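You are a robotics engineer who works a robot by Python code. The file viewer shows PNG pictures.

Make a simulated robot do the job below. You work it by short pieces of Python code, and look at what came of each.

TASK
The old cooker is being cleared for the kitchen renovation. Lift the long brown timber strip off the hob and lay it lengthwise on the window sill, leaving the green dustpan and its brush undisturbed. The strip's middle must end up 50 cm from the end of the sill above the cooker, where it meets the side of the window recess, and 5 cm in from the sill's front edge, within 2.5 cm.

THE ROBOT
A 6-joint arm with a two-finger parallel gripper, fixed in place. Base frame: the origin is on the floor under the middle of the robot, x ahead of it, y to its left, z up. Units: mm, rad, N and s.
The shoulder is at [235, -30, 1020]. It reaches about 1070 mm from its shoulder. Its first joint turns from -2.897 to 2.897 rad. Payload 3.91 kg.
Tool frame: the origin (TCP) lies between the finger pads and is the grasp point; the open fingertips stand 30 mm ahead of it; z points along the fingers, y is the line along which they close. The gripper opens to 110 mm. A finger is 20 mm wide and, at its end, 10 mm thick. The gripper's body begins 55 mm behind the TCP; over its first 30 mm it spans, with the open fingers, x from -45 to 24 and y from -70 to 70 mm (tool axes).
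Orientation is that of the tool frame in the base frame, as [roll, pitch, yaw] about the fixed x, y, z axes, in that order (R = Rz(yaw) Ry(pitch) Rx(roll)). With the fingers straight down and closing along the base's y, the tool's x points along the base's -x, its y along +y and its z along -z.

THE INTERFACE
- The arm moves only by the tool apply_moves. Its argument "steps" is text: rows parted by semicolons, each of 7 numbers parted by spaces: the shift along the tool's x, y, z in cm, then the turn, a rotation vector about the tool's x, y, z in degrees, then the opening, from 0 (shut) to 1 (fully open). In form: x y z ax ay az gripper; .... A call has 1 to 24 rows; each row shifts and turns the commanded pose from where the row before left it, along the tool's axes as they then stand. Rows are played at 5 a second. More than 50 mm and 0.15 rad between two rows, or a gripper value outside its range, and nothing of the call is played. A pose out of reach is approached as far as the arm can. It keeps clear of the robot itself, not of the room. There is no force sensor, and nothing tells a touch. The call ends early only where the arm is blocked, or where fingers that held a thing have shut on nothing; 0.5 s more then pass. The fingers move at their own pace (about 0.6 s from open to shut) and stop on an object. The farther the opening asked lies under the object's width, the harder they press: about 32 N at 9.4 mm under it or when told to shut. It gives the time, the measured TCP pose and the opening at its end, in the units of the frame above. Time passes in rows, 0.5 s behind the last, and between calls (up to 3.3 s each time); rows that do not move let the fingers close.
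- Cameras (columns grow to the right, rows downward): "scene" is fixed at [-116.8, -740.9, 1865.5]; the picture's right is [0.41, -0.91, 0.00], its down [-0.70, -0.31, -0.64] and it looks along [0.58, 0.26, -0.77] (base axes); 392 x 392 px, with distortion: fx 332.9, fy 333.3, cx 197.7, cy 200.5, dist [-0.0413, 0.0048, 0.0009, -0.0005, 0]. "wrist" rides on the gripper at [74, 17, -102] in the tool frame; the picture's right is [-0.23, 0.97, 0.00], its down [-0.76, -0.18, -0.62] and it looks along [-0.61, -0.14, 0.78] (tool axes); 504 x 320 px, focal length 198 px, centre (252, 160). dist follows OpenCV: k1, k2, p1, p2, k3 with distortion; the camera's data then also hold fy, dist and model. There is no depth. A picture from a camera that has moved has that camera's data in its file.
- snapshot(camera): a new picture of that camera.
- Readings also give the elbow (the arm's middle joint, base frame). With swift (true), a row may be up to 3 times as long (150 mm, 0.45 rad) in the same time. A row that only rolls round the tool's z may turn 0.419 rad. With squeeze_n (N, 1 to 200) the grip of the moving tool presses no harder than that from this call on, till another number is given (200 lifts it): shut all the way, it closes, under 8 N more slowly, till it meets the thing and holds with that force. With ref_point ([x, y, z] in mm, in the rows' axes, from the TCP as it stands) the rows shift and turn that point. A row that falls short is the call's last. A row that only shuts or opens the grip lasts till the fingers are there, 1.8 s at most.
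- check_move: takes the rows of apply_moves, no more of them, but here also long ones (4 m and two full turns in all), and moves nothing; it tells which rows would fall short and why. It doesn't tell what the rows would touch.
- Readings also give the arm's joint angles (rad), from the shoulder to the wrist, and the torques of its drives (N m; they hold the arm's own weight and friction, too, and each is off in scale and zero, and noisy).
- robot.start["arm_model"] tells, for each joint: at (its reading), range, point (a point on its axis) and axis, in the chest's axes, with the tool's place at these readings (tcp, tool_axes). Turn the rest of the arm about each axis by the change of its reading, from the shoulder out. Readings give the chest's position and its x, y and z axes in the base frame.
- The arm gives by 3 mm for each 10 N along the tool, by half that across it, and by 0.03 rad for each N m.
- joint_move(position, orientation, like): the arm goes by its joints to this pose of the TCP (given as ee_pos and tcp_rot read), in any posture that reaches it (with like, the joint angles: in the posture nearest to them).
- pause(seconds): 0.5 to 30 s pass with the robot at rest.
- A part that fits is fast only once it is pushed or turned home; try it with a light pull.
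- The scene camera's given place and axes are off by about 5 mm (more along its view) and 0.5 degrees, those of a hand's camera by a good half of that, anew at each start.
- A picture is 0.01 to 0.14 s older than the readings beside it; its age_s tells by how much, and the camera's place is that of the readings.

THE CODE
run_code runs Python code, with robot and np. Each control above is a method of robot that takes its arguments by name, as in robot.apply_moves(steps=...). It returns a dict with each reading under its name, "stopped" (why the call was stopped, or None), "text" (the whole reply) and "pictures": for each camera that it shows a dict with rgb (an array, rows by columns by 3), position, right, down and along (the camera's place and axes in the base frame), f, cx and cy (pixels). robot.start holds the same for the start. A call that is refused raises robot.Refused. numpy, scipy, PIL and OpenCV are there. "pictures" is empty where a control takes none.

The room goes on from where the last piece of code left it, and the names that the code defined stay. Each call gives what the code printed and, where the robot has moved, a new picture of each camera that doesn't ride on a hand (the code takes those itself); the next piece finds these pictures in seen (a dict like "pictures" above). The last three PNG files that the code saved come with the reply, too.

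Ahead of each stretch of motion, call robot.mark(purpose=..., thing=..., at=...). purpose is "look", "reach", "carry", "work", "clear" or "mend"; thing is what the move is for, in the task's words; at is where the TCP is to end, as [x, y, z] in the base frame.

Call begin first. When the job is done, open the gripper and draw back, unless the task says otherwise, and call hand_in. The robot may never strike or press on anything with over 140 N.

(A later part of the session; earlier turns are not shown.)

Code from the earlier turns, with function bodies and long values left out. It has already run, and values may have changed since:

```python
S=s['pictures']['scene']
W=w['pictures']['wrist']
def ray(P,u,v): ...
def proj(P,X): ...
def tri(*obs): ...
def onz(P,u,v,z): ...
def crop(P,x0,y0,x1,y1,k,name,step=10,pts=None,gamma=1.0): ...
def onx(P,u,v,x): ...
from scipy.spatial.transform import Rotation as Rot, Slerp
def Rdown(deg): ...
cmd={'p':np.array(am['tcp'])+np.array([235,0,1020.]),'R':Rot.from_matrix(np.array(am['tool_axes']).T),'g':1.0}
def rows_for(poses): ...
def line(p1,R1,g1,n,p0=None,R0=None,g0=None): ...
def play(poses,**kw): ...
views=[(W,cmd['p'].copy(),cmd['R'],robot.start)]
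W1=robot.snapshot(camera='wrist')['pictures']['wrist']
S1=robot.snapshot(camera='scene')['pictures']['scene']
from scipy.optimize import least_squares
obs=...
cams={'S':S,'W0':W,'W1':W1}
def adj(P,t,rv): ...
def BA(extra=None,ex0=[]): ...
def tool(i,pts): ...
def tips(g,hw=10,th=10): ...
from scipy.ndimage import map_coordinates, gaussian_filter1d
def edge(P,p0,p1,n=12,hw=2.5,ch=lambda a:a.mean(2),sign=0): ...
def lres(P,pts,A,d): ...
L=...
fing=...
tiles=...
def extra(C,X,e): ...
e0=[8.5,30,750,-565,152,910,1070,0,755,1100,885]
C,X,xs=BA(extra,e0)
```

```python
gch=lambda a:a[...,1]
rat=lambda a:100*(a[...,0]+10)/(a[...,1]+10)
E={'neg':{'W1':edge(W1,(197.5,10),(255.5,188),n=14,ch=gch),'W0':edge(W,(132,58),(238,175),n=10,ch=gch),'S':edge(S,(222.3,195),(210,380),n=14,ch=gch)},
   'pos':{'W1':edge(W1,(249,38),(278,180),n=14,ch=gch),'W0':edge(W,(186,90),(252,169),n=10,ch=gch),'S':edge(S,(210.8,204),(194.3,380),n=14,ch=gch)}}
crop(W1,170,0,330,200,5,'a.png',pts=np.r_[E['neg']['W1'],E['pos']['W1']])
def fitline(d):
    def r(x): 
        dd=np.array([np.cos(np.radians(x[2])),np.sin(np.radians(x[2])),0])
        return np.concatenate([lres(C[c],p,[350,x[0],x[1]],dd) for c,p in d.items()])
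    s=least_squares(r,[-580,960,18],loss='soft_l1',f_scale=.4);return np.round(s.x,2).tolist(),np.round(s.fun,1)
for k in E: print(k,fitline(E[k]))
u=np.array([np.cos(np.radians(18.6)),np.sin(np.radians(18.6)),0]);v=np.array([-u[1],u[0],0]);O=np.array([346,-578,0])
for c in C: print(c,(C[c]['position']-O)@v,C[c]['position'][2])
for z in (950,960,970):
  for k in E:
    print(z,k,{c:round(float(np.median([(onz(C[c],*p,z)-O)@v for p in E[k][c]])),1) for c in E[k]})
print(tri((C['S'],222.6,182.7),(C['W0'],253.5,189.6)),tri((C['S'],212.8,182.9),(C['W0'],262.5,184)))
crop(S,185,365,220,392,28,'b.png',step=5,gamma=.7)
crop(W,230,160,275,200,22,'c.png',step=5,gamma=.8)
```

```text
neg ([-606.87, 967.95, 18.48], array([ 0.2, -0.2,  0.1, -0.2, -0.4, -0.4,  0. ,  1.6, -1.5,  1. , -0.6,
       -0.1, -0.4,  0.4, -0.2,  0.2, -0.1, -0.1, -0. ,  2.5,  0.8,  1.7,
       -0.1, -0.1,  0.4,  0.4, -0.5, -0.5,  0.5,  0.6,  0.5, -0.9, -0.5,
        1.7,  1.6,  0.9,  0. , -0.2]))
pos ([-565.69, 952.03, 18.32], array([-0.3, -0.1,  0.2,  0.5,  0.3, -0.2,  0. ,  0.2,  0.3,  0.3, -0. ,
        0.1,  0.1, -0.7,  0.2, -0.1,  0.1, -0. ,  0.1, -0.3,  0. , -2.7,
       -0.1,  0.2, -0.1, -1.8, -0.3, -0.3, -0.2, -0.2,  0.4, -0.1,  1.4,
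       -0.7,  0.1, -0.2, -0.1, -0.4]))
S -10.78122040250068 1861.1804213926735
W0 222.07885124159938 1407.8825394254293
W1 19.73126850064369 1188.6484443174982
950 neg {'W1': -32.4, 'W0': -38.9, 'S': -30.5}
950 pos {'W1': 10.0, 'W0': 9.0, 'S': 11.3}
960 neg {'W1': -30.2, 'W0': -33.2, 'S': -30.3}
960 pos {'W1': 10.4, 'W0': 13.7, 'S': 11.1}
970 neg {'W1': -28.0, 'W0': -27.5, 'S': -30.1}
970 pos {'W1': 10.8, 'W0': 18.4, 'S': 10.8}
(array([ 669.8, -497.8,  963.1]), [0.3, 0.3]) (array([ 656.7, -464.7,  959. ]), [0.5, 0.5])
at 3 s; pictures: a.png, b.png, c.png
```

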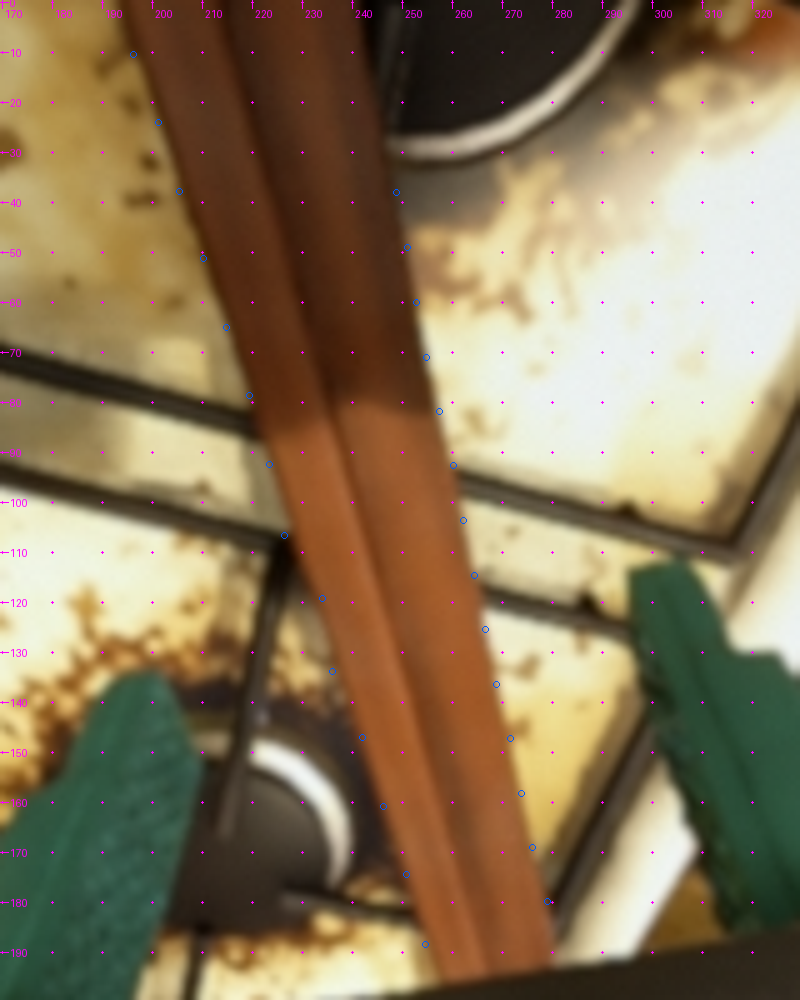

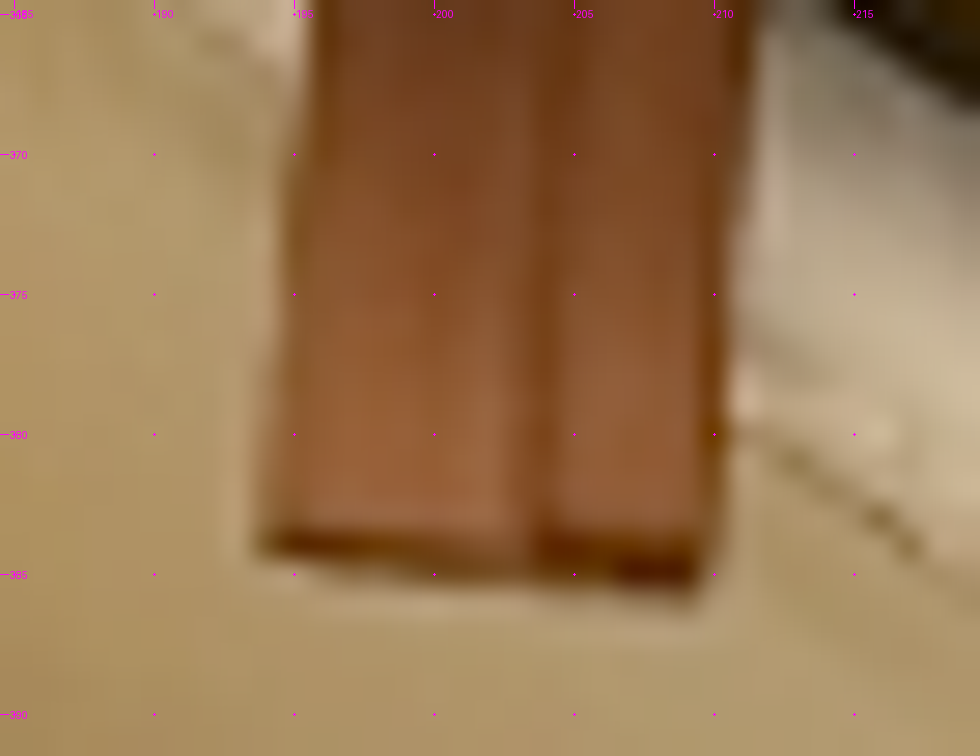

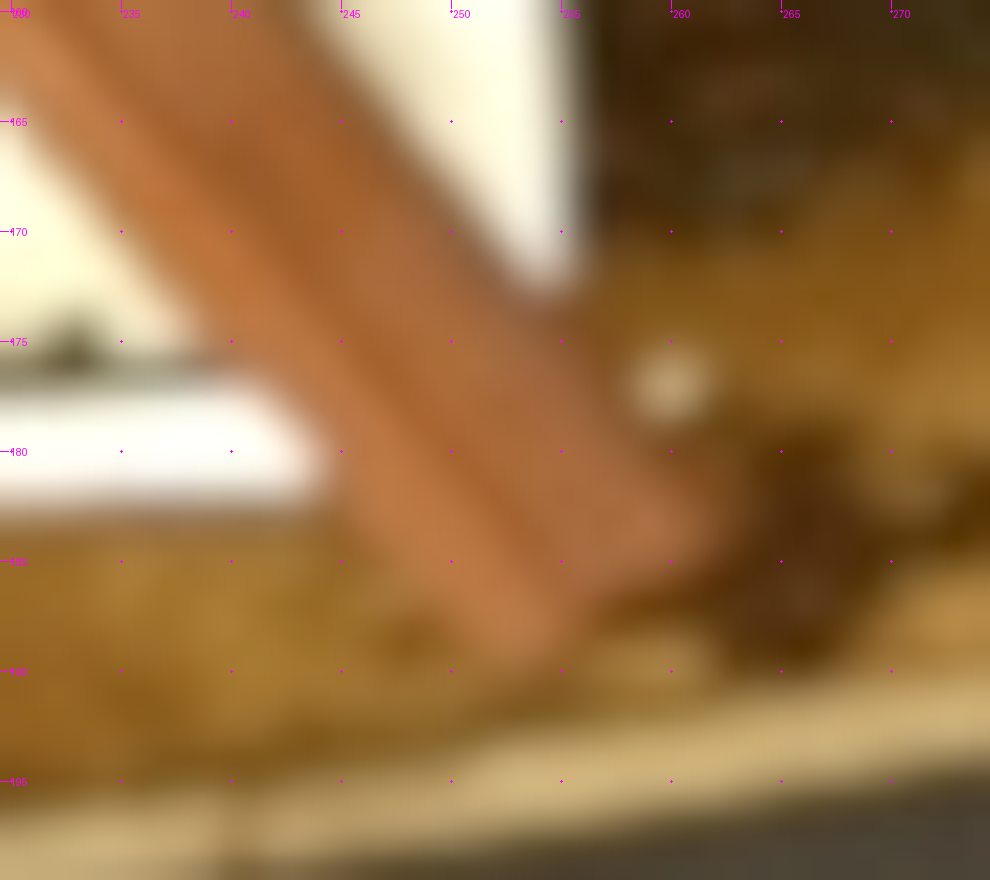

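```python
c=[onz(C['S'],*p,z) for p,z in [((222.6,182.6),965),((212.6,182.9),958),((209.7,385.7),950),((193.5,384.5),950)]]
print(c); mid=np.mean(c,0); print(mid,(mid-O)@u,(mid-O)@v,((c[0]+c[1]-c[2]-c[3])/2)@u)
for p,z in [((225.5,109),927),((224,118),947),((223,123),947),((247,25),947)]:
    q=onz(C['W1'],*p,z);print(q,(q-O)@u,(q-O)@v)
# sill end
for p in [(386,184.5),(388,160)]: print(onz(C['S'],*p,1105.8))
# window frame
for p in [(230,99.5),(230,102),(230,112),(230,116.5)]: print(onx(C['S'],*p,865),onx(C['S'],*p,890))
```

```text
[array([ 668.2, -498.3,  965. ]), array([ 658. , -463.5,  958. ]), array([  44.5, -707.7,  950. ]), array([  30.9, -670.3,  950. ])]
[ 350.4 -584.9  955.8] 1.9448981432462726 -7.982498606254972 659.1328433818234
[ 385.9 -609.2  927. ] 27.8482205382895 -42.299333182215776
[ 389.7 -609.2  947. ] 31.44565402743613 -43.48791132119225
[ 397.2 -610.5  947. ] 38.1841815005599 -47.1622093267691
[ 284.4 -586.3  947. ] -60.985209810450364 11.802456190533794
[  744.7 -1001.7  1105.8]
[  862.8 -1000.3  1105.8]
[ 865.  -437.2 1176.8] [ 890.  -429.4 1159.3]
[ 865.  -438.  1166.6] [ 890.  -430.2 1148.9]
[ 865.  -441.3 1124.8] [ 890.  -433.6 1106. ]
[ 865.  -442.9 1105.3] [ 890.  -435.2 1086. ]
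at 3 s; pictures: none, as the robot has not moved
```

```python
G=[350.8,-585.9,981]
robot.mark(purpose='reach',thing='long brown timber strip',at=G)
r=play(line(G,Rdown(18.4),0.55,7))
W2=robot.snapshot(camera='wrist')['pictures']['wrist']; S2=robot.snapshot(camera='scene')['pictures']['scene']
views.append((W2,cmd['p'].copy(),cmd['R'],r))
c2=adj(W2,xs[6:9],xs[9:12])
crop(W2,0,0,504,320,3,'a.png',step=20,pts=proj(c2,np.array(list(X.values()))))
print({n:proj(c2,X[n])[0] for n in X})
```

```text
time: 4.8
ee_pos: [349.1, -584.4, 980.1]
tcp_rot: [3.14, 0.002, -2.815]
finger_gap: 60.8
joint angles: [1.368, 0.374, 0.0, 1.826, 0.002, 0.944, -1.696]
joint torques: [-0.78, -22.71, -0.59, -6.34, -0.04, -0.22, -0.09]
elbow: [271.8, -220.6, 1408.0]
joints allow a turn about the tool's z of: [4.712, -1.222]
chest position: [235.0, -0.6, 1019.6]
chest axes: [[1.0, 0.0, -0.0001], [0.0, 1.0, 0.0001], [0.0001, -0.0001, 1.0]]
cmd [ 350.8 -585.9  981. ] [3.142, 0.0, -2.82] stopped None
{'Tmid': array([ 93.1, 122.9]), 'Tmid2': array([83.9, 90. ]), 'spot': array([129.6,  39.7]), 'spot2': array([143.6, 165.3]), 'foot': array([251.5, 260.2]), 'foot2': array([307.8, 162.3]), 'foot3': array([321.3, 140.5]), 'foot4': array([-22.6, 225.8]), 'corner': array([351. , 153.2]), 'prong': array([207.6, 221.4]), 'prong2': array([224.1, 233.7]), 'prong3': array([322.1, -52.7]), 'prong4': array([ 299.1, -163.8]), 'Tfar2': array([123.6, 248.1]), 'pantip': array([ 20.6, 186.6]), 'slot': array([-147.1,  214.6]), 'slot2': array([-207.6,  174.7]), 'slot3': array([-274.2,  134.2]), 'pipe': array([405.8, 131.6]), 'tap': array([403.2, 169. ]), 'table': array([508.1,  92.6]), 'sw': array([418.8, 199.3]), 'swc': array([402. , 187.6]), 'stain': array([393.3, 141. ])}
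at 5 s; pictures: scene, a.png
```

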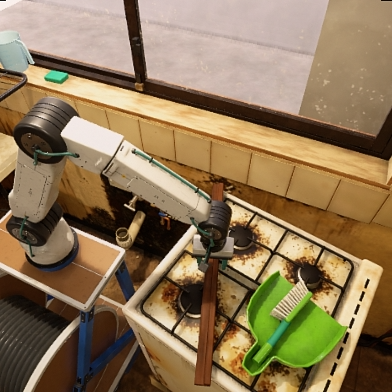

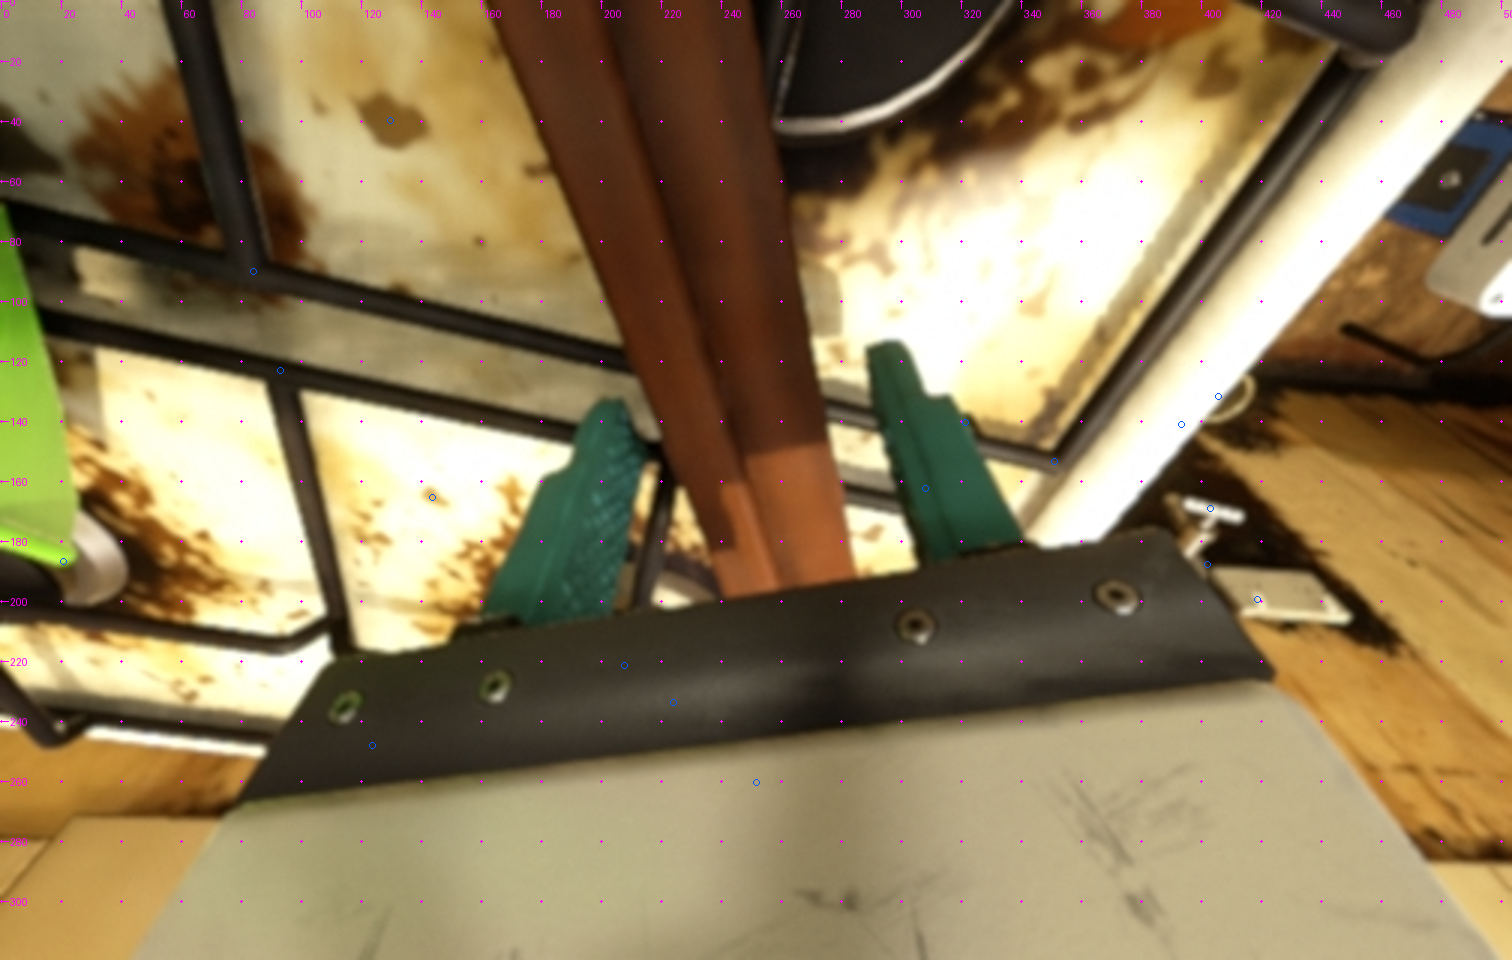

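```python
cams['W2']=W2
for n,uv in {'Tmid':(93,123.5),'Tmid2':(83.3,89.6),'spot':(129.8,39.8),'spot2':(143.6,165),'corner':(351.6,154.6),'tap':(404,169.5),'sw':(419.5,199.6)}.items(): obs[n]['W2']=uv
tiles.append(('W2',-3,0,(24.3,272)))
C,X,xs=BA(extra,e0)
E['neg']['W2']=edge(W2,(167,8),(236,188),n=14,ch=gch,hw=3);E['pos']['W2']=edge(W2,(263,70),(283,184),n=12,ch=gch,hw=3)
for k in E: print(k,fitline(E[k])[0],fitline({c:E[k][c] for c in('W1','W2')})[0])
for z in (950,958,966):
  for k in E:
    print(z,k,{c:round(float(np.median([(onz(C[c],*p,z)-G)@v for p in E[k][c]])),1) for c in E[k]})
def ss(t,a,b): s=np.clip((t-a)/(b-a),0,1); return s*s*(3-2*s)
H=np.array([788,-501,1180.]);n=24;carry=[]
for i in range(1,n+1):
    t=i/n
    xy=np.array(G[:2])+(H[:2]-G[:2])*ss(t,.2,1); z=981+(1205-981)*ss(t,0,.5)-25*ss(t,.7,1); yaw=18.4+(89.9-18.4)*ss(t,.2,.88)
    carry.append((np.r_[xy,z],Rdown(yaw),0.)); d=330*np.array([np.cos(np.radians(yaw)),np.sin(np.radians(yaw))])
    print(i,xy,round(z-30),round(yaw),xy+d,xy-d)
print(robot.check_move(steps=rows_for(carry))['text'])
```

```text
cost 43.8609058345377 [4.04, -0.08, 6.58, -0.5, 0.13, 0.13, 4.17, -2.76, -4.58, 0.16, -0.32, 0.34, 0.4, 0.35, -0.1, -0.02, 0.05, -0.01, -0.33, -0.34, -0.21, 0.02, -0.04, 0.1, 0.07, -0.11, 0.16, 0.03, -0.07, -0.02]
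Tmid [ 364.6 -723.3  927.5] [1.  1.  1.7] [0.8, 0.5, 0.3, 0.1]
Tmid2 [ 334.5 -718.9  927.3] [0.9 1.  1.7] [0.7, 0.6, 0.8, 0.2]
spot [ 297.9 -677.7  917.1] [0.8 1.  2.3] [0.1, 0.3, 0.1, 0.1]
spot2 [ 420.7 -698.1  915.7] [1.5 1.1 2.2] [0.5, 0.2, 0.1, 0.2]
foot [ 630.  -558.9  919.1] [2.3 1.5 2.1] [0.2, 0.2]
foot2 [ 399.1 -517.9  918.7] [1.2 0.8 2. ] [0.4, 0.6, 0.6]
foot3 [ 370.4 -511.9  918.6] [1.1 0.7 2. ] [0.3, 0.4, 0.4]
foot4 [ 555.9 -963.4  919.3] [2.2 2.1 1.9] [0.3, 0.2]
corner [ 377.1 -482.4  928.4] [1.  0.8 1.6] [0.3, 0.6, 0.1, 0.4]
prong [ 475.1 -624.8  947.4] [1.7 0.8 2. ] [0.9, 0.3, 0.2]
prong2 [ 499.9 -605.3  947.3] [1.8 0.9 2. ] [0.3, 0.8, 0.2]
prong3 [ 245.1 -559.   947.8] [1. 1. 2.] [0.5, 0.3]
prong4 [ 216.8 -577.   947.5] [0.9 1.  2. ] [0.6, 0.4]
Tfar2 [ 588.3 -764.6  927.5] [2.2 1.5 1.8] [0.3, 0.2]
pantip [ 409.  -776.7  966.5] [1.5 1.6 2.2] [0.6, 0.5, 0.1]
slot [  501.3 -1034.1   944.2] [2.4 2.5 2.9] [0.2, 0.2]
slot2 [  438.4 -1023.    943.1] [2.2 2.4 2.8] [0.0, 0.0]
slot3 [  391.5 -1014.5   943.8] [2.  2.3 2.7] [0.0, 0.0]
pipe [566.2 -37.  499.4] [4.  4.2 7.3] [0.2, 0.1, 0.1]
tap [674.2 -26.2 568.9] [4.1 3.7 5.6] [0.2, 0.2, 0.1, 0.1]
table [ 332.2 -244.6  825.9] [1.6 1.5 2.5] [0.3, 0.1, 0.2]
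sw [747.5  29.8 637.2] [4.4 3.9 5.1] [0.1, 0.1, 0.0, 0.1]
swc [757.5  14.4 574.5] [5.5 4.8 7.2] [0.2, 0.4, 0.1]
stain [769.2 197.6 217. ] [ 7.8  8.4 13.8] [0.3, 0.4, 0.2]
extra [9.25, 29.72, 750.22, -567.41, 152.69, 905.63, 1069.16, 0.14, 743.29, 1105.89, 862.5] [0.3 0.6 2.5 1.5 0.7 2.3 2.  0.2 4.6 3.7 5.3]
neg [-606.99, 966.97, 18.37] [-607.11, 966.56, 18.32]
pos [-565.51, 952.81, 18.31] [-565.34, 963.17, 18.31]
950 neg {'W1': -23.4, 'W0': -30.0, 'S': -21.4, 'W2': -25.2}
950 pos {'W1': 19.0, 'W0': 17.9, 'S': 20.4, 'W2': 19.6}
958 neg {'W1': -21.6, 'W0': -25.5, 'S': -21.2, 'W2': -22.5}
958 pos {'W1': 19.3, 'W0': 21.6, 'S': 20.2, 'W2': 19.7}
966 neg {'W1': -19.9, 'W0': -20.9, 'S': -21.1, 'W2': -19.7}
966 pos {'W1': 19.6, 'W0': 25.3, 'S': 20.0, 'W2': 19.8}
1 [ 350.8 -585.9] 955 18 [ 663.9 -481.7] [  37.7 -690.1]
2 [ 350.8 -585.9] 968 18 [ 663.9 -481.7] [  37.7 -690.1]
3 [ 350.8 -585.9] 986 18 [ 663.9 -481.7] [  37.7 -690.1]
4 [ 350.8 -585.9] 1009 18 [ 663.9 -481.7] [  37.7 -690.1]
5 [ 350.9 -585.9] 1035 18 [ 664.  -481.5] [  37.9 -690.2]
6 [ 355.7 -584.9] 1063 20 [ 666.8 -474.8] [  44.6 -695.1]
7 [ 366.7 -582.8] 1091 22 [ 672.8 -459.5] [  60.6 -706.2]
8 [ 383.2 -579.6] 1117 26 [ 680.9 -437.2] [  85.5 -722. ]
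9 [ 404.4 -575.5] 1140 30 [ 689.7 -409.6] [ 119.1 -741.3]
10 [ 429.6 -570.6] 1158 36 [ 698.1 -378.7] [ 161.1 -762.5]
11 [ 458.1 -565.1] 1171 42 [ 705.2 -346.3] [ 211.  -783.8]
12 [ 489.1 -559. ] 1175 48 [ 710.5 -314.3] [ 267.8 -803.8]
13 [ 521.9 -552.7] 1175 54 [ 714.  -284.3] [ 329.9 -821. ]
14 [ 555.7 -546.1] 1175 61 [ 716.  -257.6] [ 395.5 -834.6]
15 [ 589.9 -539.5] 1175 67 [ 717.3 -235.1] [ 462.4 -843.9]
16 [ 623.5 -532.9] 1175 73 [ 718.9 -217. ] [ 528.2 -848.9]
17 [ 656.  -526.6] 1175 79 [ 721.7 -203.2] [ 590.4 -850. ]
18 [ 686.6 -520.7] 1173 83 [ 726.5 -193.1] [ 646.7 -848.3]
19 [ 714.5 -515.3] 1169 87 [ 734.1 -185.9] [ 694.9 -844.7]
20 [ 739.  -510.5] 1165 89 [ 745.1 -180.6] [ 732.9 -840.5]
21 [ 759.3 -506.6] 1159 90 [ 760.  -176.6] [ 758.7 -836.6]
22 [ 774.8 -503.6] 1155 90 [ 775.3 -173.6] [ 774.2 -833.6]
23 [ 784.6 -501.7] 1151 90 [ 785.1 -171.7] [ 784.  -831.7]
24 [ 788. -501.] 1150 90 [ 788.6 -171. ] [ 787.4 -831. ]
every row is in reach
at 5 s; pictures: scene
```

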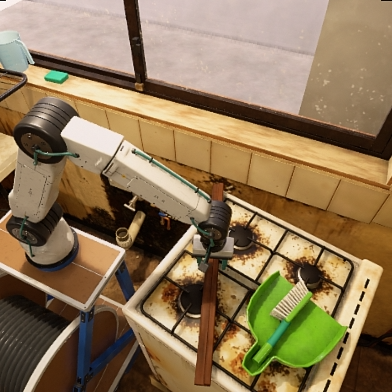

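```python
r=play([(G,Rdown(18.4),0.)])
W3=robot.snapshot(camera='wrist')['pictures']['wrist']
crop(W3,120,0,380,230,4,'a.png',step=20)
```

```text
time: 6.0
ee_pos: [349.2, -584.5, 980.1]
tcp_rot: [3.141, 0.002, -2.821]
finger_gap: 39.6
joint angles: [1.368, 0.374, 0.0, 1.826, 0.002, 0.942, -1.689]
joint torques: [-0.69, -22.2, -0.57, -6.76, -0.16, -0.22, 0.03]
elbow: [271.8, -220.6, 1408.0]
joints allow a turn about the tool's z of: [4.712, -1.222]
chest position: [235.0, -0.6, 1019.6]
chest axes: [[1.0, 0.0, -0.0001], [0.0, 1.0, 0.0001], [0.0001, -0.0001, 1.0]]
cmd [ 350.8 -585.9  981. ] [-3.142, 0.0, -2.82] stopped None
at 6 s; pictures: scene, a.png
```

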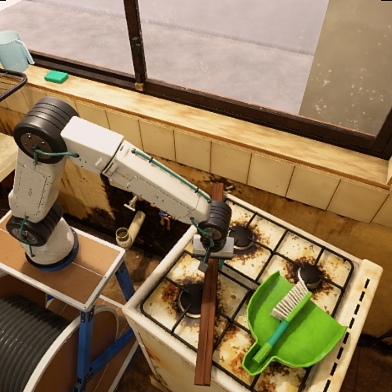

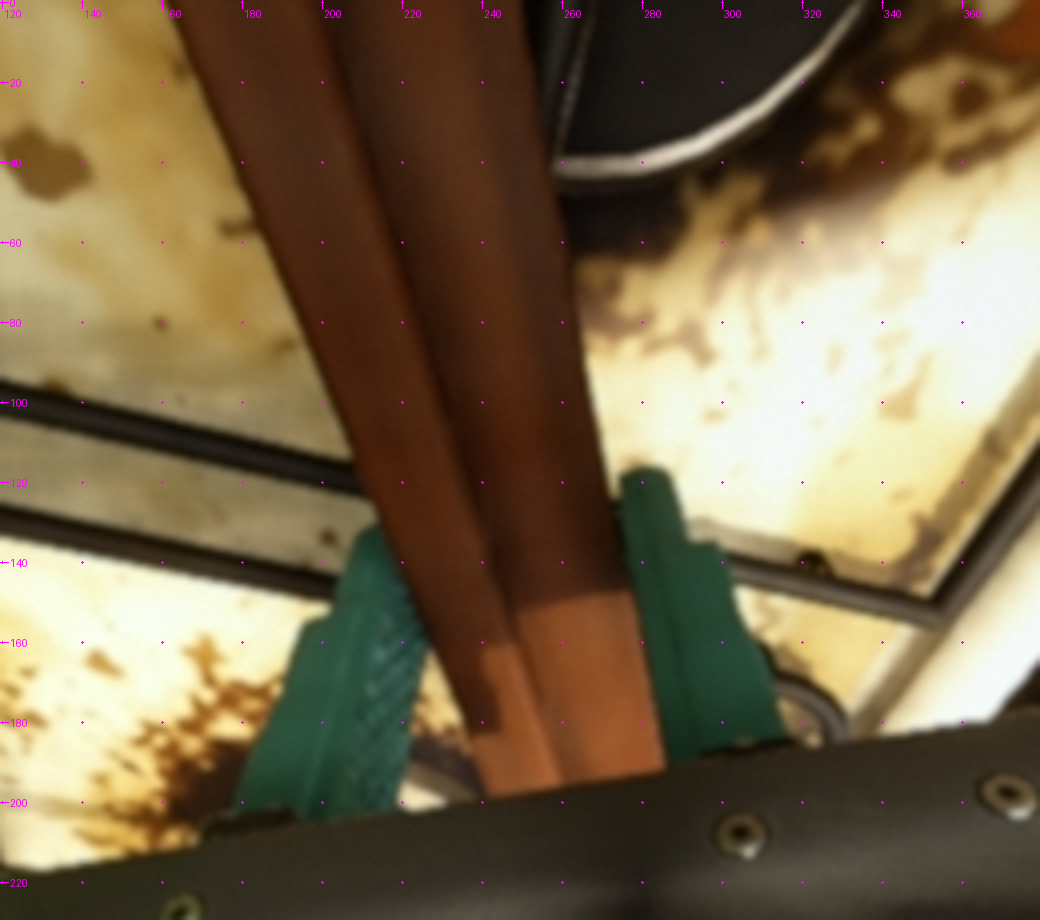

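```python
robot.mark(purpose='carry',thing='long brown timber strip',at=[793,-501,1136])
r=play(carry)
W4=robot.snapshot(camera='wrist')['pictures']['wrist']; S4=robot.snapshot(camera='scene')['pictures']['scene']
views.append((W4,cmd['p'].copy(),cmd['R'],r))
c4=adj(W4,xs[6:9],xs[9:12])
pp=[(x,y,1105.9) for x in (743.3,862.5) for y in range(-560,0,40)]+[(750.2,-567.4+152.7*k,z) for k in range(0,4) for z in (905.6,1069.2)]
crop(W4,0,0,504,320,3,'a.png',step=20,pts=proj(c4,pp))
crop(S4,100,20,392,220,5,'b.png',step=20)
```

```text
time: 11.1
ee_pos: [789.2, -500.2, 1179.2]
tcp_rot: [3.139, 0.003, -1.571]
finger_gap: 39.6
joint angles: [0.703, 0.668, 0.0, 0.876, 0.0, 1.602, -2.274]
joint torques: [-0.33, -33.21, -0.54, -8.29, -0.1, -0.23, -0.13]
elbow: [463.7, -221.2, 1332.8]
joints allow a turn about the tool's z of: [5.236, -0.698]
chest position: [235.1, -0.7, 1019.6]
chest axes: [[1.0, 0.0, -0.0003], [0.0, 1.0, 0.0002], [0.0003, -0.0002, 1.0]]
cmd [ 788. -501. 1180.] [-3.142, 0.0, -1.573] stopped None
at 11 s; pictures: scene, a.png, b.png
```

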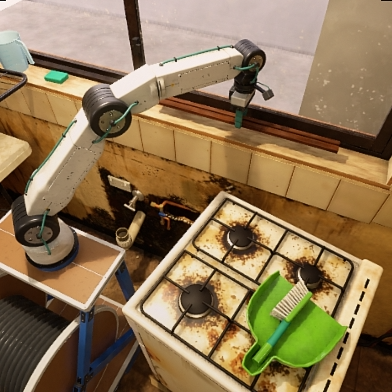

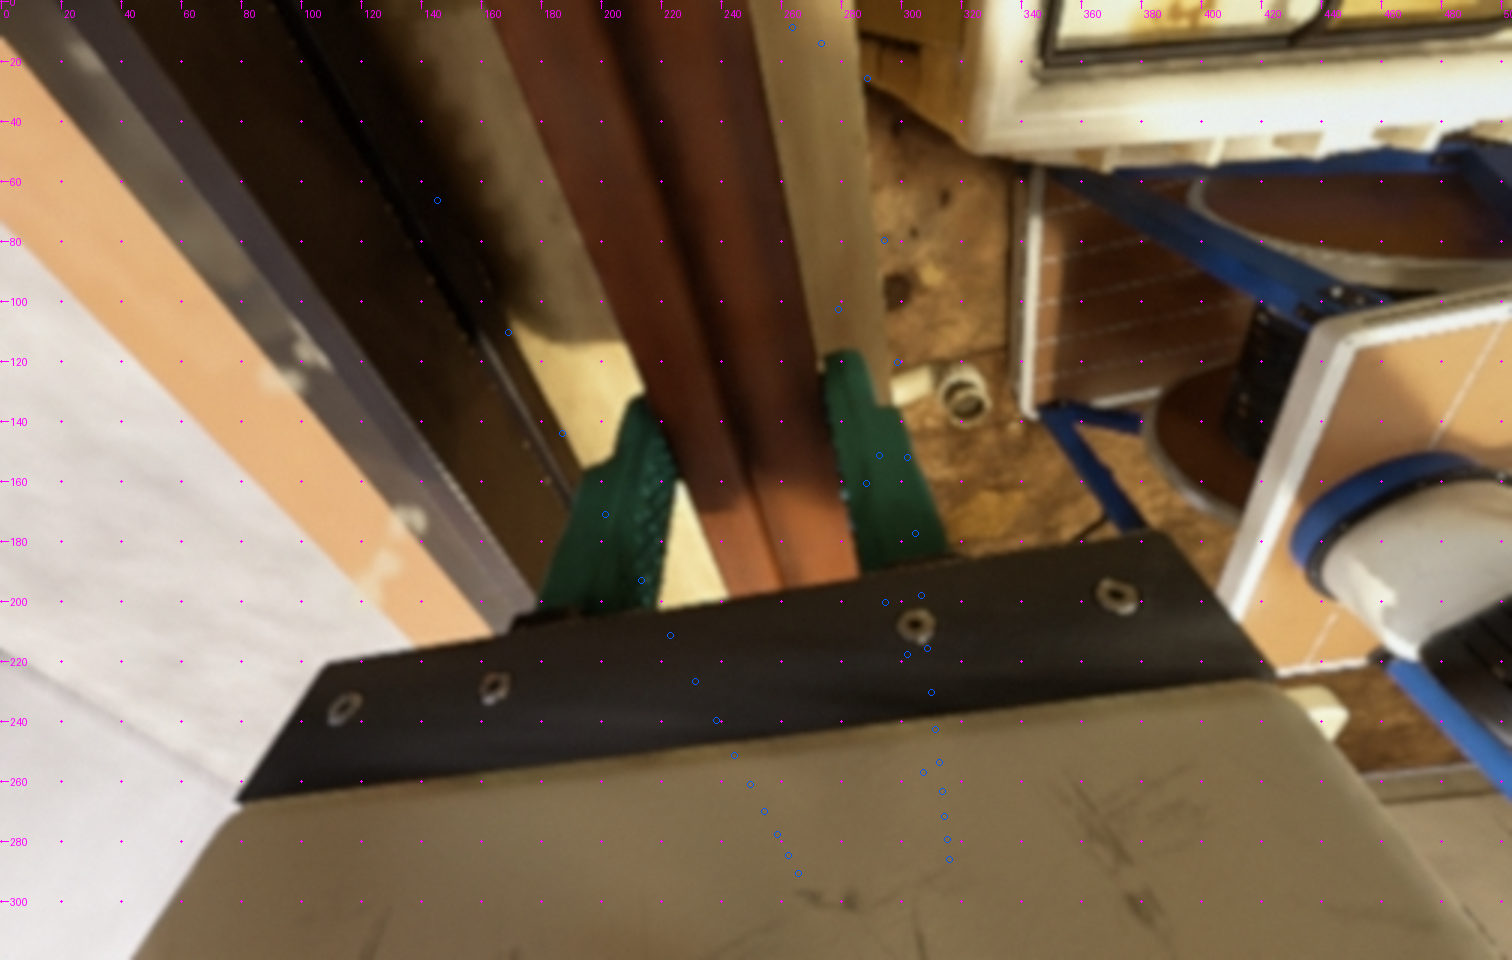

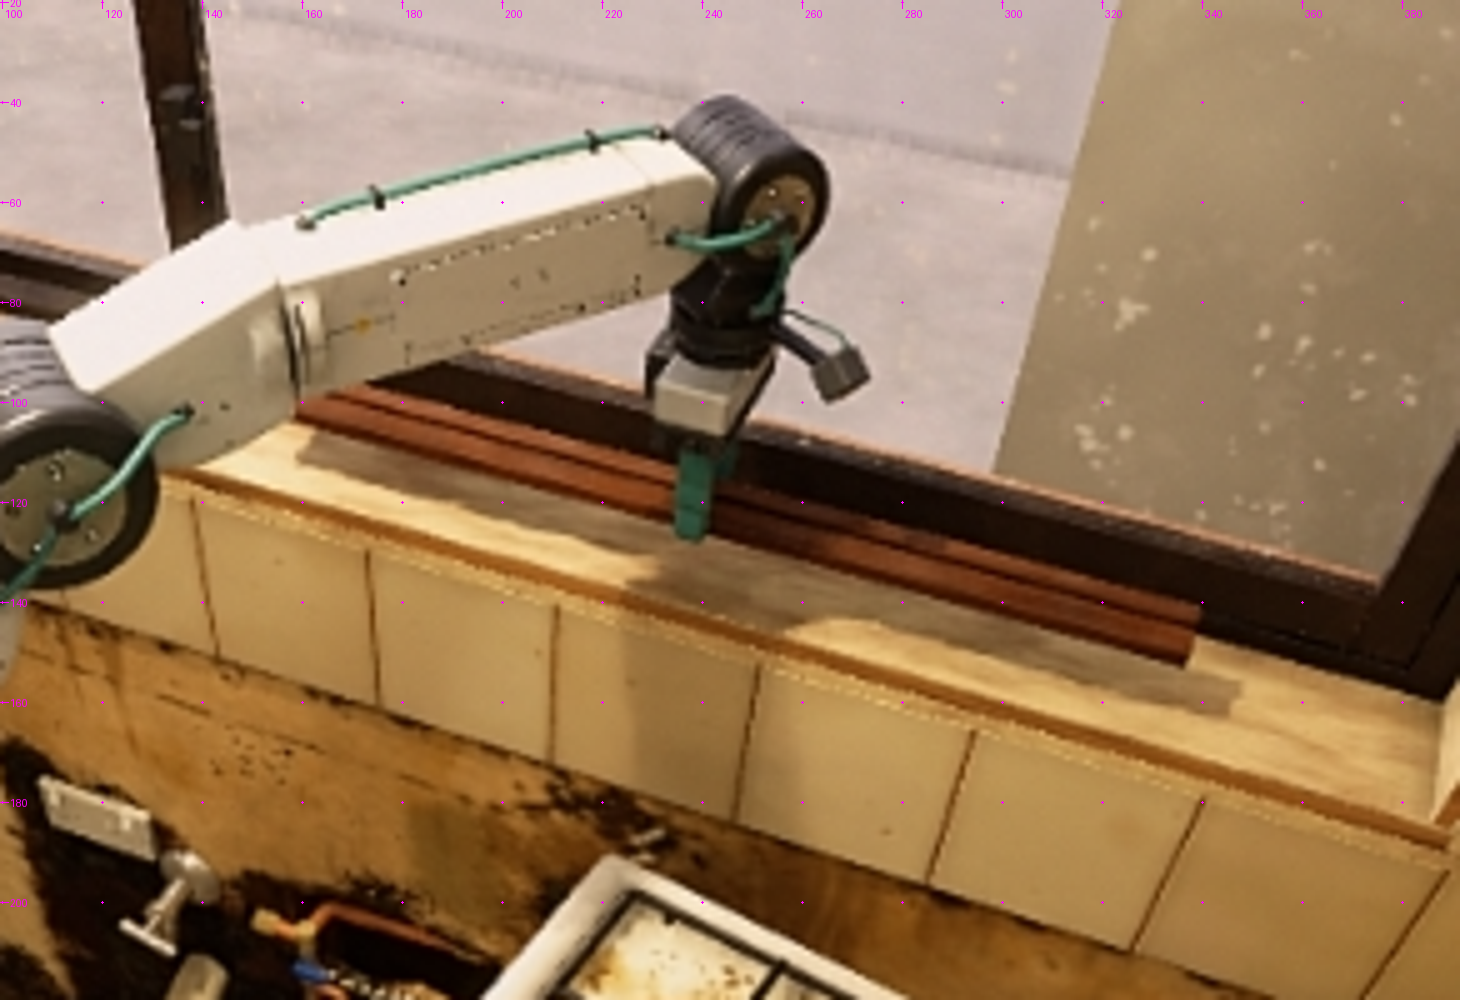

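```python
cams['W4']=W4
crop(W4,260,0,360,150,7,'a.png',gamma=.8)
crop(W4,130,70,230,180,9,'b.png',gamma=.7)
crop(S4,220,100,350,165,10,'c.png',gamma=.8,pts=proj(C['S'],tool(3,tips(39.6,9.2,9)+[(330,20,30),(330,-20,14)])))
print(edge(W4,(171,115),(191,150),n=5,hw=3),edge(W4,(283.5,4),(296,125),n=12,hw=3))
```

```text
[[172.3 114.3]
 [176.9 123.3]
 [181.4 132.3]
 [186.3 141.1]
 [190.9 150. ]] [[284.3   3.9]
 [285.8  14.9]
 [286.6  25.9]
 [288.1  36.9]
 [289.   47.9]
 [289.8  58.9]
 [290.1  70. ]
 [291.4  81. ]
 [294.1  91.8]
 [294.9 102.9]
 [295.1 114. ]
 [295.4 125.1]]
at 11 s; pictures: a.png, b.png, c.png
```

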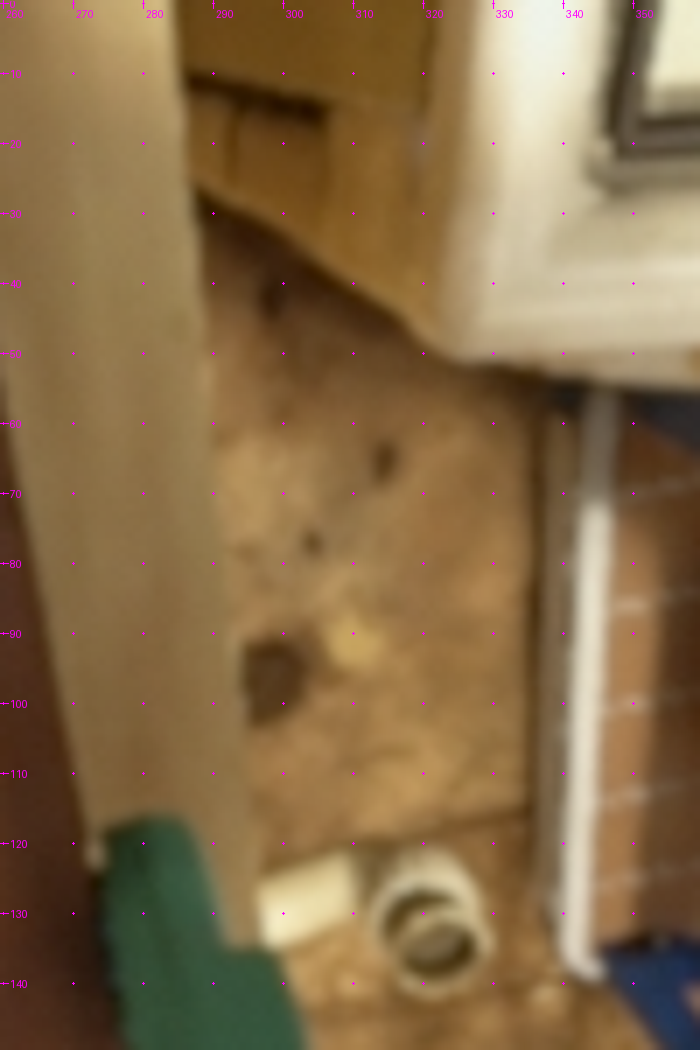

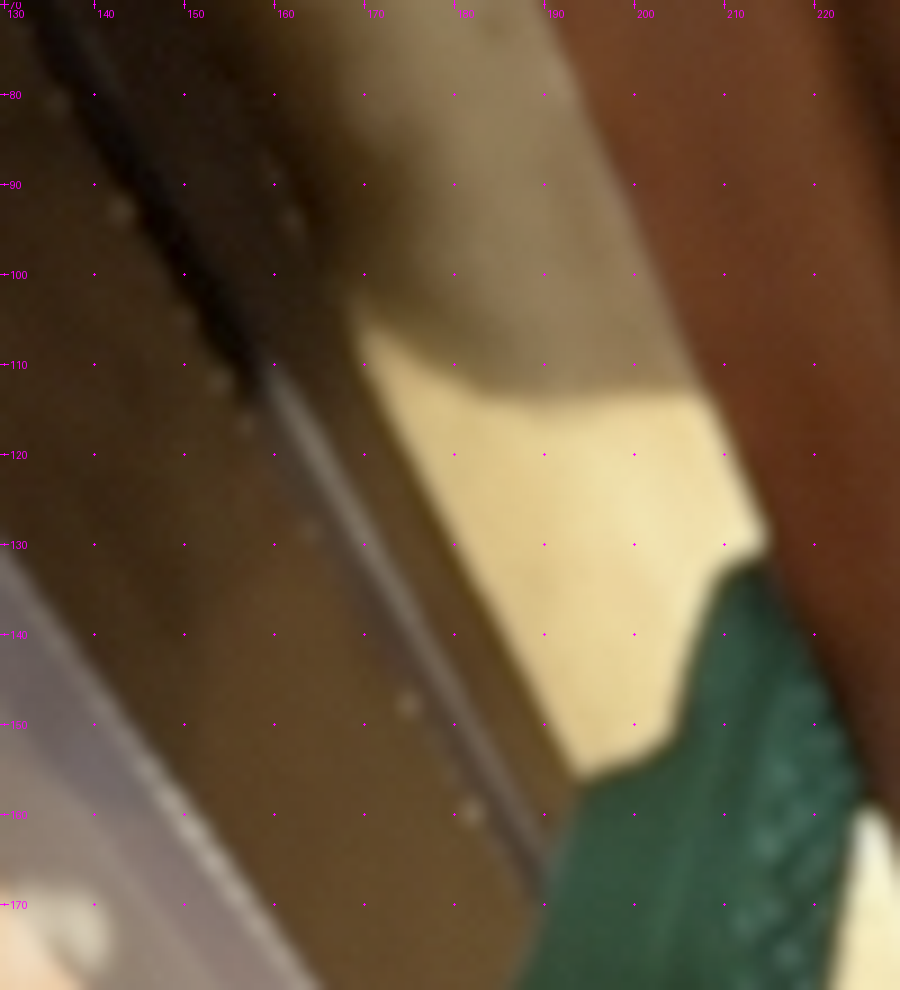

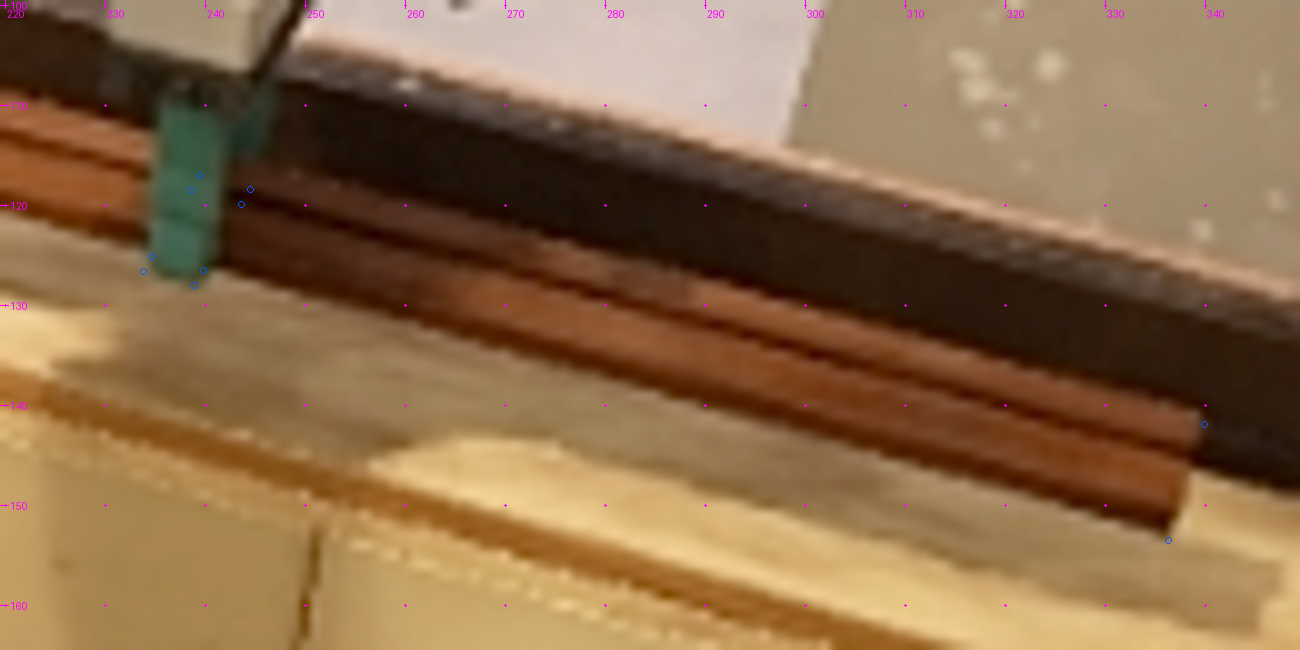

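```python
L['back']['W4']=edge(W4,(172,115),(191,150),n=4,hw=3)
L['front']['W4']=np.array([(284.6,4),(285.8,15),(287.8,37),(289.8,59),(293.3,97),(296.5,130)])
obs['pipe']['W4']=(322,134.7)
C,X,xs=BA(extra,e0)
sx,sz,bx=xs[-3:]
for k in L:
    for c,p in L[k].items(): print(k,c,np.array([onz(C[c],*q,sz)[0] for q in p]))
for p in [(386,184.5),(388,160)]: print(onz(C['S'],*p,sz))
# strip's lower front edge in the scene picture
e=edge(S4,(165,104.5),(332,151.8),n=12,sign=1); print(np.array([onx(C['S'],*p,768.7) for p in e]))
```

```text
cost 48.31416076030476 [4.74, -1.0, 7.91, -0.57, 0.08, 0.13, 4.1, -2.56, -4.78, 0.21, -0.29, 0.28, 0.51, 0.3, 0.14, -0.0, 0.01, -0.01, -0.34, -0.35, -0.21, 0.05, -0.03, 0.14, 0.09, -0.21, 0.04, 0.05, -0.05, 0.01, -0.1, 0.17, -0.12, -0.06, 0.02, -0.08]
Tmid [ 364.2 -723.   928. ] [1.  1.  1.6] [0.7, 0.5, 0.3, 0.1]
Tmid2 [ 334.2 -718.7  927.8] [0.9 1.  1.6] [0.7, 0.7, 0.8, 0.2]
spot [ 297.6 -677.5  917.8] [0.7 1.  2.2] [0.1, 0.3, 0.1, 0.1]
spot2 [ 420.2 -697.8  916.2] [1.4 1.  2.1] [0.5, 0.2, 0.1, 0.2]
foot [ 629.  -558.7  919.4] [2.  1.4 2. ] [0.2, 0.2]
foot2 [ 398.5 -517.9  919. ] [1.1 0.7 1.9] [0.4, 0.6, 0.6]
foot3 [ 369.9 -511.9  918.9] [0.9 0.7 1.9] [0.3, 0.4, 0.4]
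foot4 [ 555.3 -962.4  919.6] [2.  1.9 1.8] [0.3, 0.2]
corner [ 376.6 -482.5  928.8] [0.9 0.7 1.5] [0.3, 0.6, 0.2, 0.4]
prong [ 474.4 -624.5  947.9] [1.5 0.8 1.9] [0.9, 0.4, 0.1]
prong2 [ 499.1 -605.1  947.9] [1.7 0.8 1.9] [0.3, 0.8, 0.2]
prong3 [ 244.7 -559.   948.4] [0.9 1.  1.9] [0.4, 0.3]
prong4 [ 216.5 -577.   948.1] [0.9 1.  1.9] [0.6, 0.4]
Tfar2 [ 587.4 -764.   927.9] [2.  1.3 1.7] [0.3, 0.2]
pantip [ 408.6 -776.2  967. ] [1.4 1.5 2.1] [0.6, 0.5, 0.1]
slot [  500.6 -1033.    945. ] [2.3 2.2 2.7] [0.1, 0.2]
slot2 [  437.8 -1022.    943.9] [2.  2.1 2.6] [0.0, 0.0]
slot3 [  391.  -1013.5   944.7] [1.9 2.1 2.5] [0.0, 0.0]
pipe [563.  -39.6 503.6] [2.5 2.6 4.8] [0.2, 0.3, 0.1, 0.1]
tap [672.2 -27.  570. ] [3.6 3.6 5.4] [0.2, 0.2, 0.1, 0.1]
table [ 331.4 -245.1  826.6] [1.3 1.5 2.4] [0.3, 0.1, 0.2]
sw [745.4  28.9 638.1] [3.9 3.7 4.9] [0.1, 0.1, 0.0, 0.1]
swc [755.1  13.3 575.8] [5.1 4.6 7. ] [0.2, 0.4, 0.1]
stain [765.7 195.5 220.2] [ 7.1  8.1 13.4] [0.4, 0.4, 0.2]
extra [9.27, 29.74, 749.19, -567.02, 152.47, 905.58, 1068.9, 0.14, 745.16, 1103.54, 863.29] [0.3 0.6 2.1 1.4 0.5 2.1 1.9 0.2 0.9 1.4 1.3]
front S [746.1 746.9 745.8 745.6 745.6 746.4 744.4 744.3 744.3 744.2 744.3 744.2]
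front W0 [743.4 744.7 745.6]
front W4 [744.6 744.6 744.9 745.1 745.7 746.2]
back S [865.4 864.3 864.7 864.  863.6 862.8 863.4 863.  862.8 862.3 862.4 862.3]
back W0 [869.8 869.7 870.1]
back W4 [863.  863.3 863.2 863.4]
[  745.9 -1000.6  1103.5]
[ 863.8 -999.1 1103.5]
[[ 768.7 -224.4 1149.9]
 [ 768.7 -285.3 1150.4]
 [ 768.7 -344.1 1149.1]
 [ 768.7 -401.7 1149.2]
 [ 768.7 -458.  1149.9]
 [ 768.7 -512.7 1149.7]
 [ 768.7 -566.1 1150.1]
 [ 768.7 -618.3 1149.2]
 [ 768.7 -669.4 1149.7]
 [ 768.7 -719.4 1150.2]
 [ 768.7 -768.3 1149.2]
 [ 768.7 -816.3 1149.5]]
at 11 s; pictures: none, as the robot has not moved
```

```python
T=[794.5,-500.5,1133]
robot.mark(purpose='carry',thing='long brown timber strip',at=T)
p0=cmd['p'].copy();P=[]
for i in range(1,7):
    t=i/6; P.append((np.r_[p0[:2]+(np.array(T[:2])-p0[:2])*ss(t,0,.67),p0[2]+(T[2]-p0[2])*ss(t,0,1)],Rdown(89.9),0.))
r=play(P)
W5=robot.snapshot(camera='wrist')['pictures']['wrist']; S5=robot.snapshot(camera='scene')['pictures']['scene']
crop(W5,0,0,504,320,3,'a.png',step=20)
crop(S5,100,20,392,220,5,'b.png',step=20)
```

```text
time: 12.5
ee_pos: [796.2, -499.6, 1135.7]
tcp_rot: [-3.141, 0.002, -1.57]
finger_gap: 39.6
joint angles: [0.698, 0.674, 0.0, 0.967, 0.002, 1.503, -2.269]
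joint torques: [1.16, -26.5, -0.43, -5.94, -0.47, 0.45, -0.13]
elbow: [466.6, -224.2, 1331.5]
joints allow a turn about the tool's z of: [5.236, -0.698]
chest position: [235.0, -0.5, 1019.6]
chest axes: [[1.0, 0.0, -0.0001], [0.0, 1.0, 0.0], [0.0001, 0.0, 1.0]]
cmd [ 794.5 -500.5 1133. ] [-3.142, 0.0, -1.573] stopped None
at 13 s; pictures: scene, a.png, b.png
```

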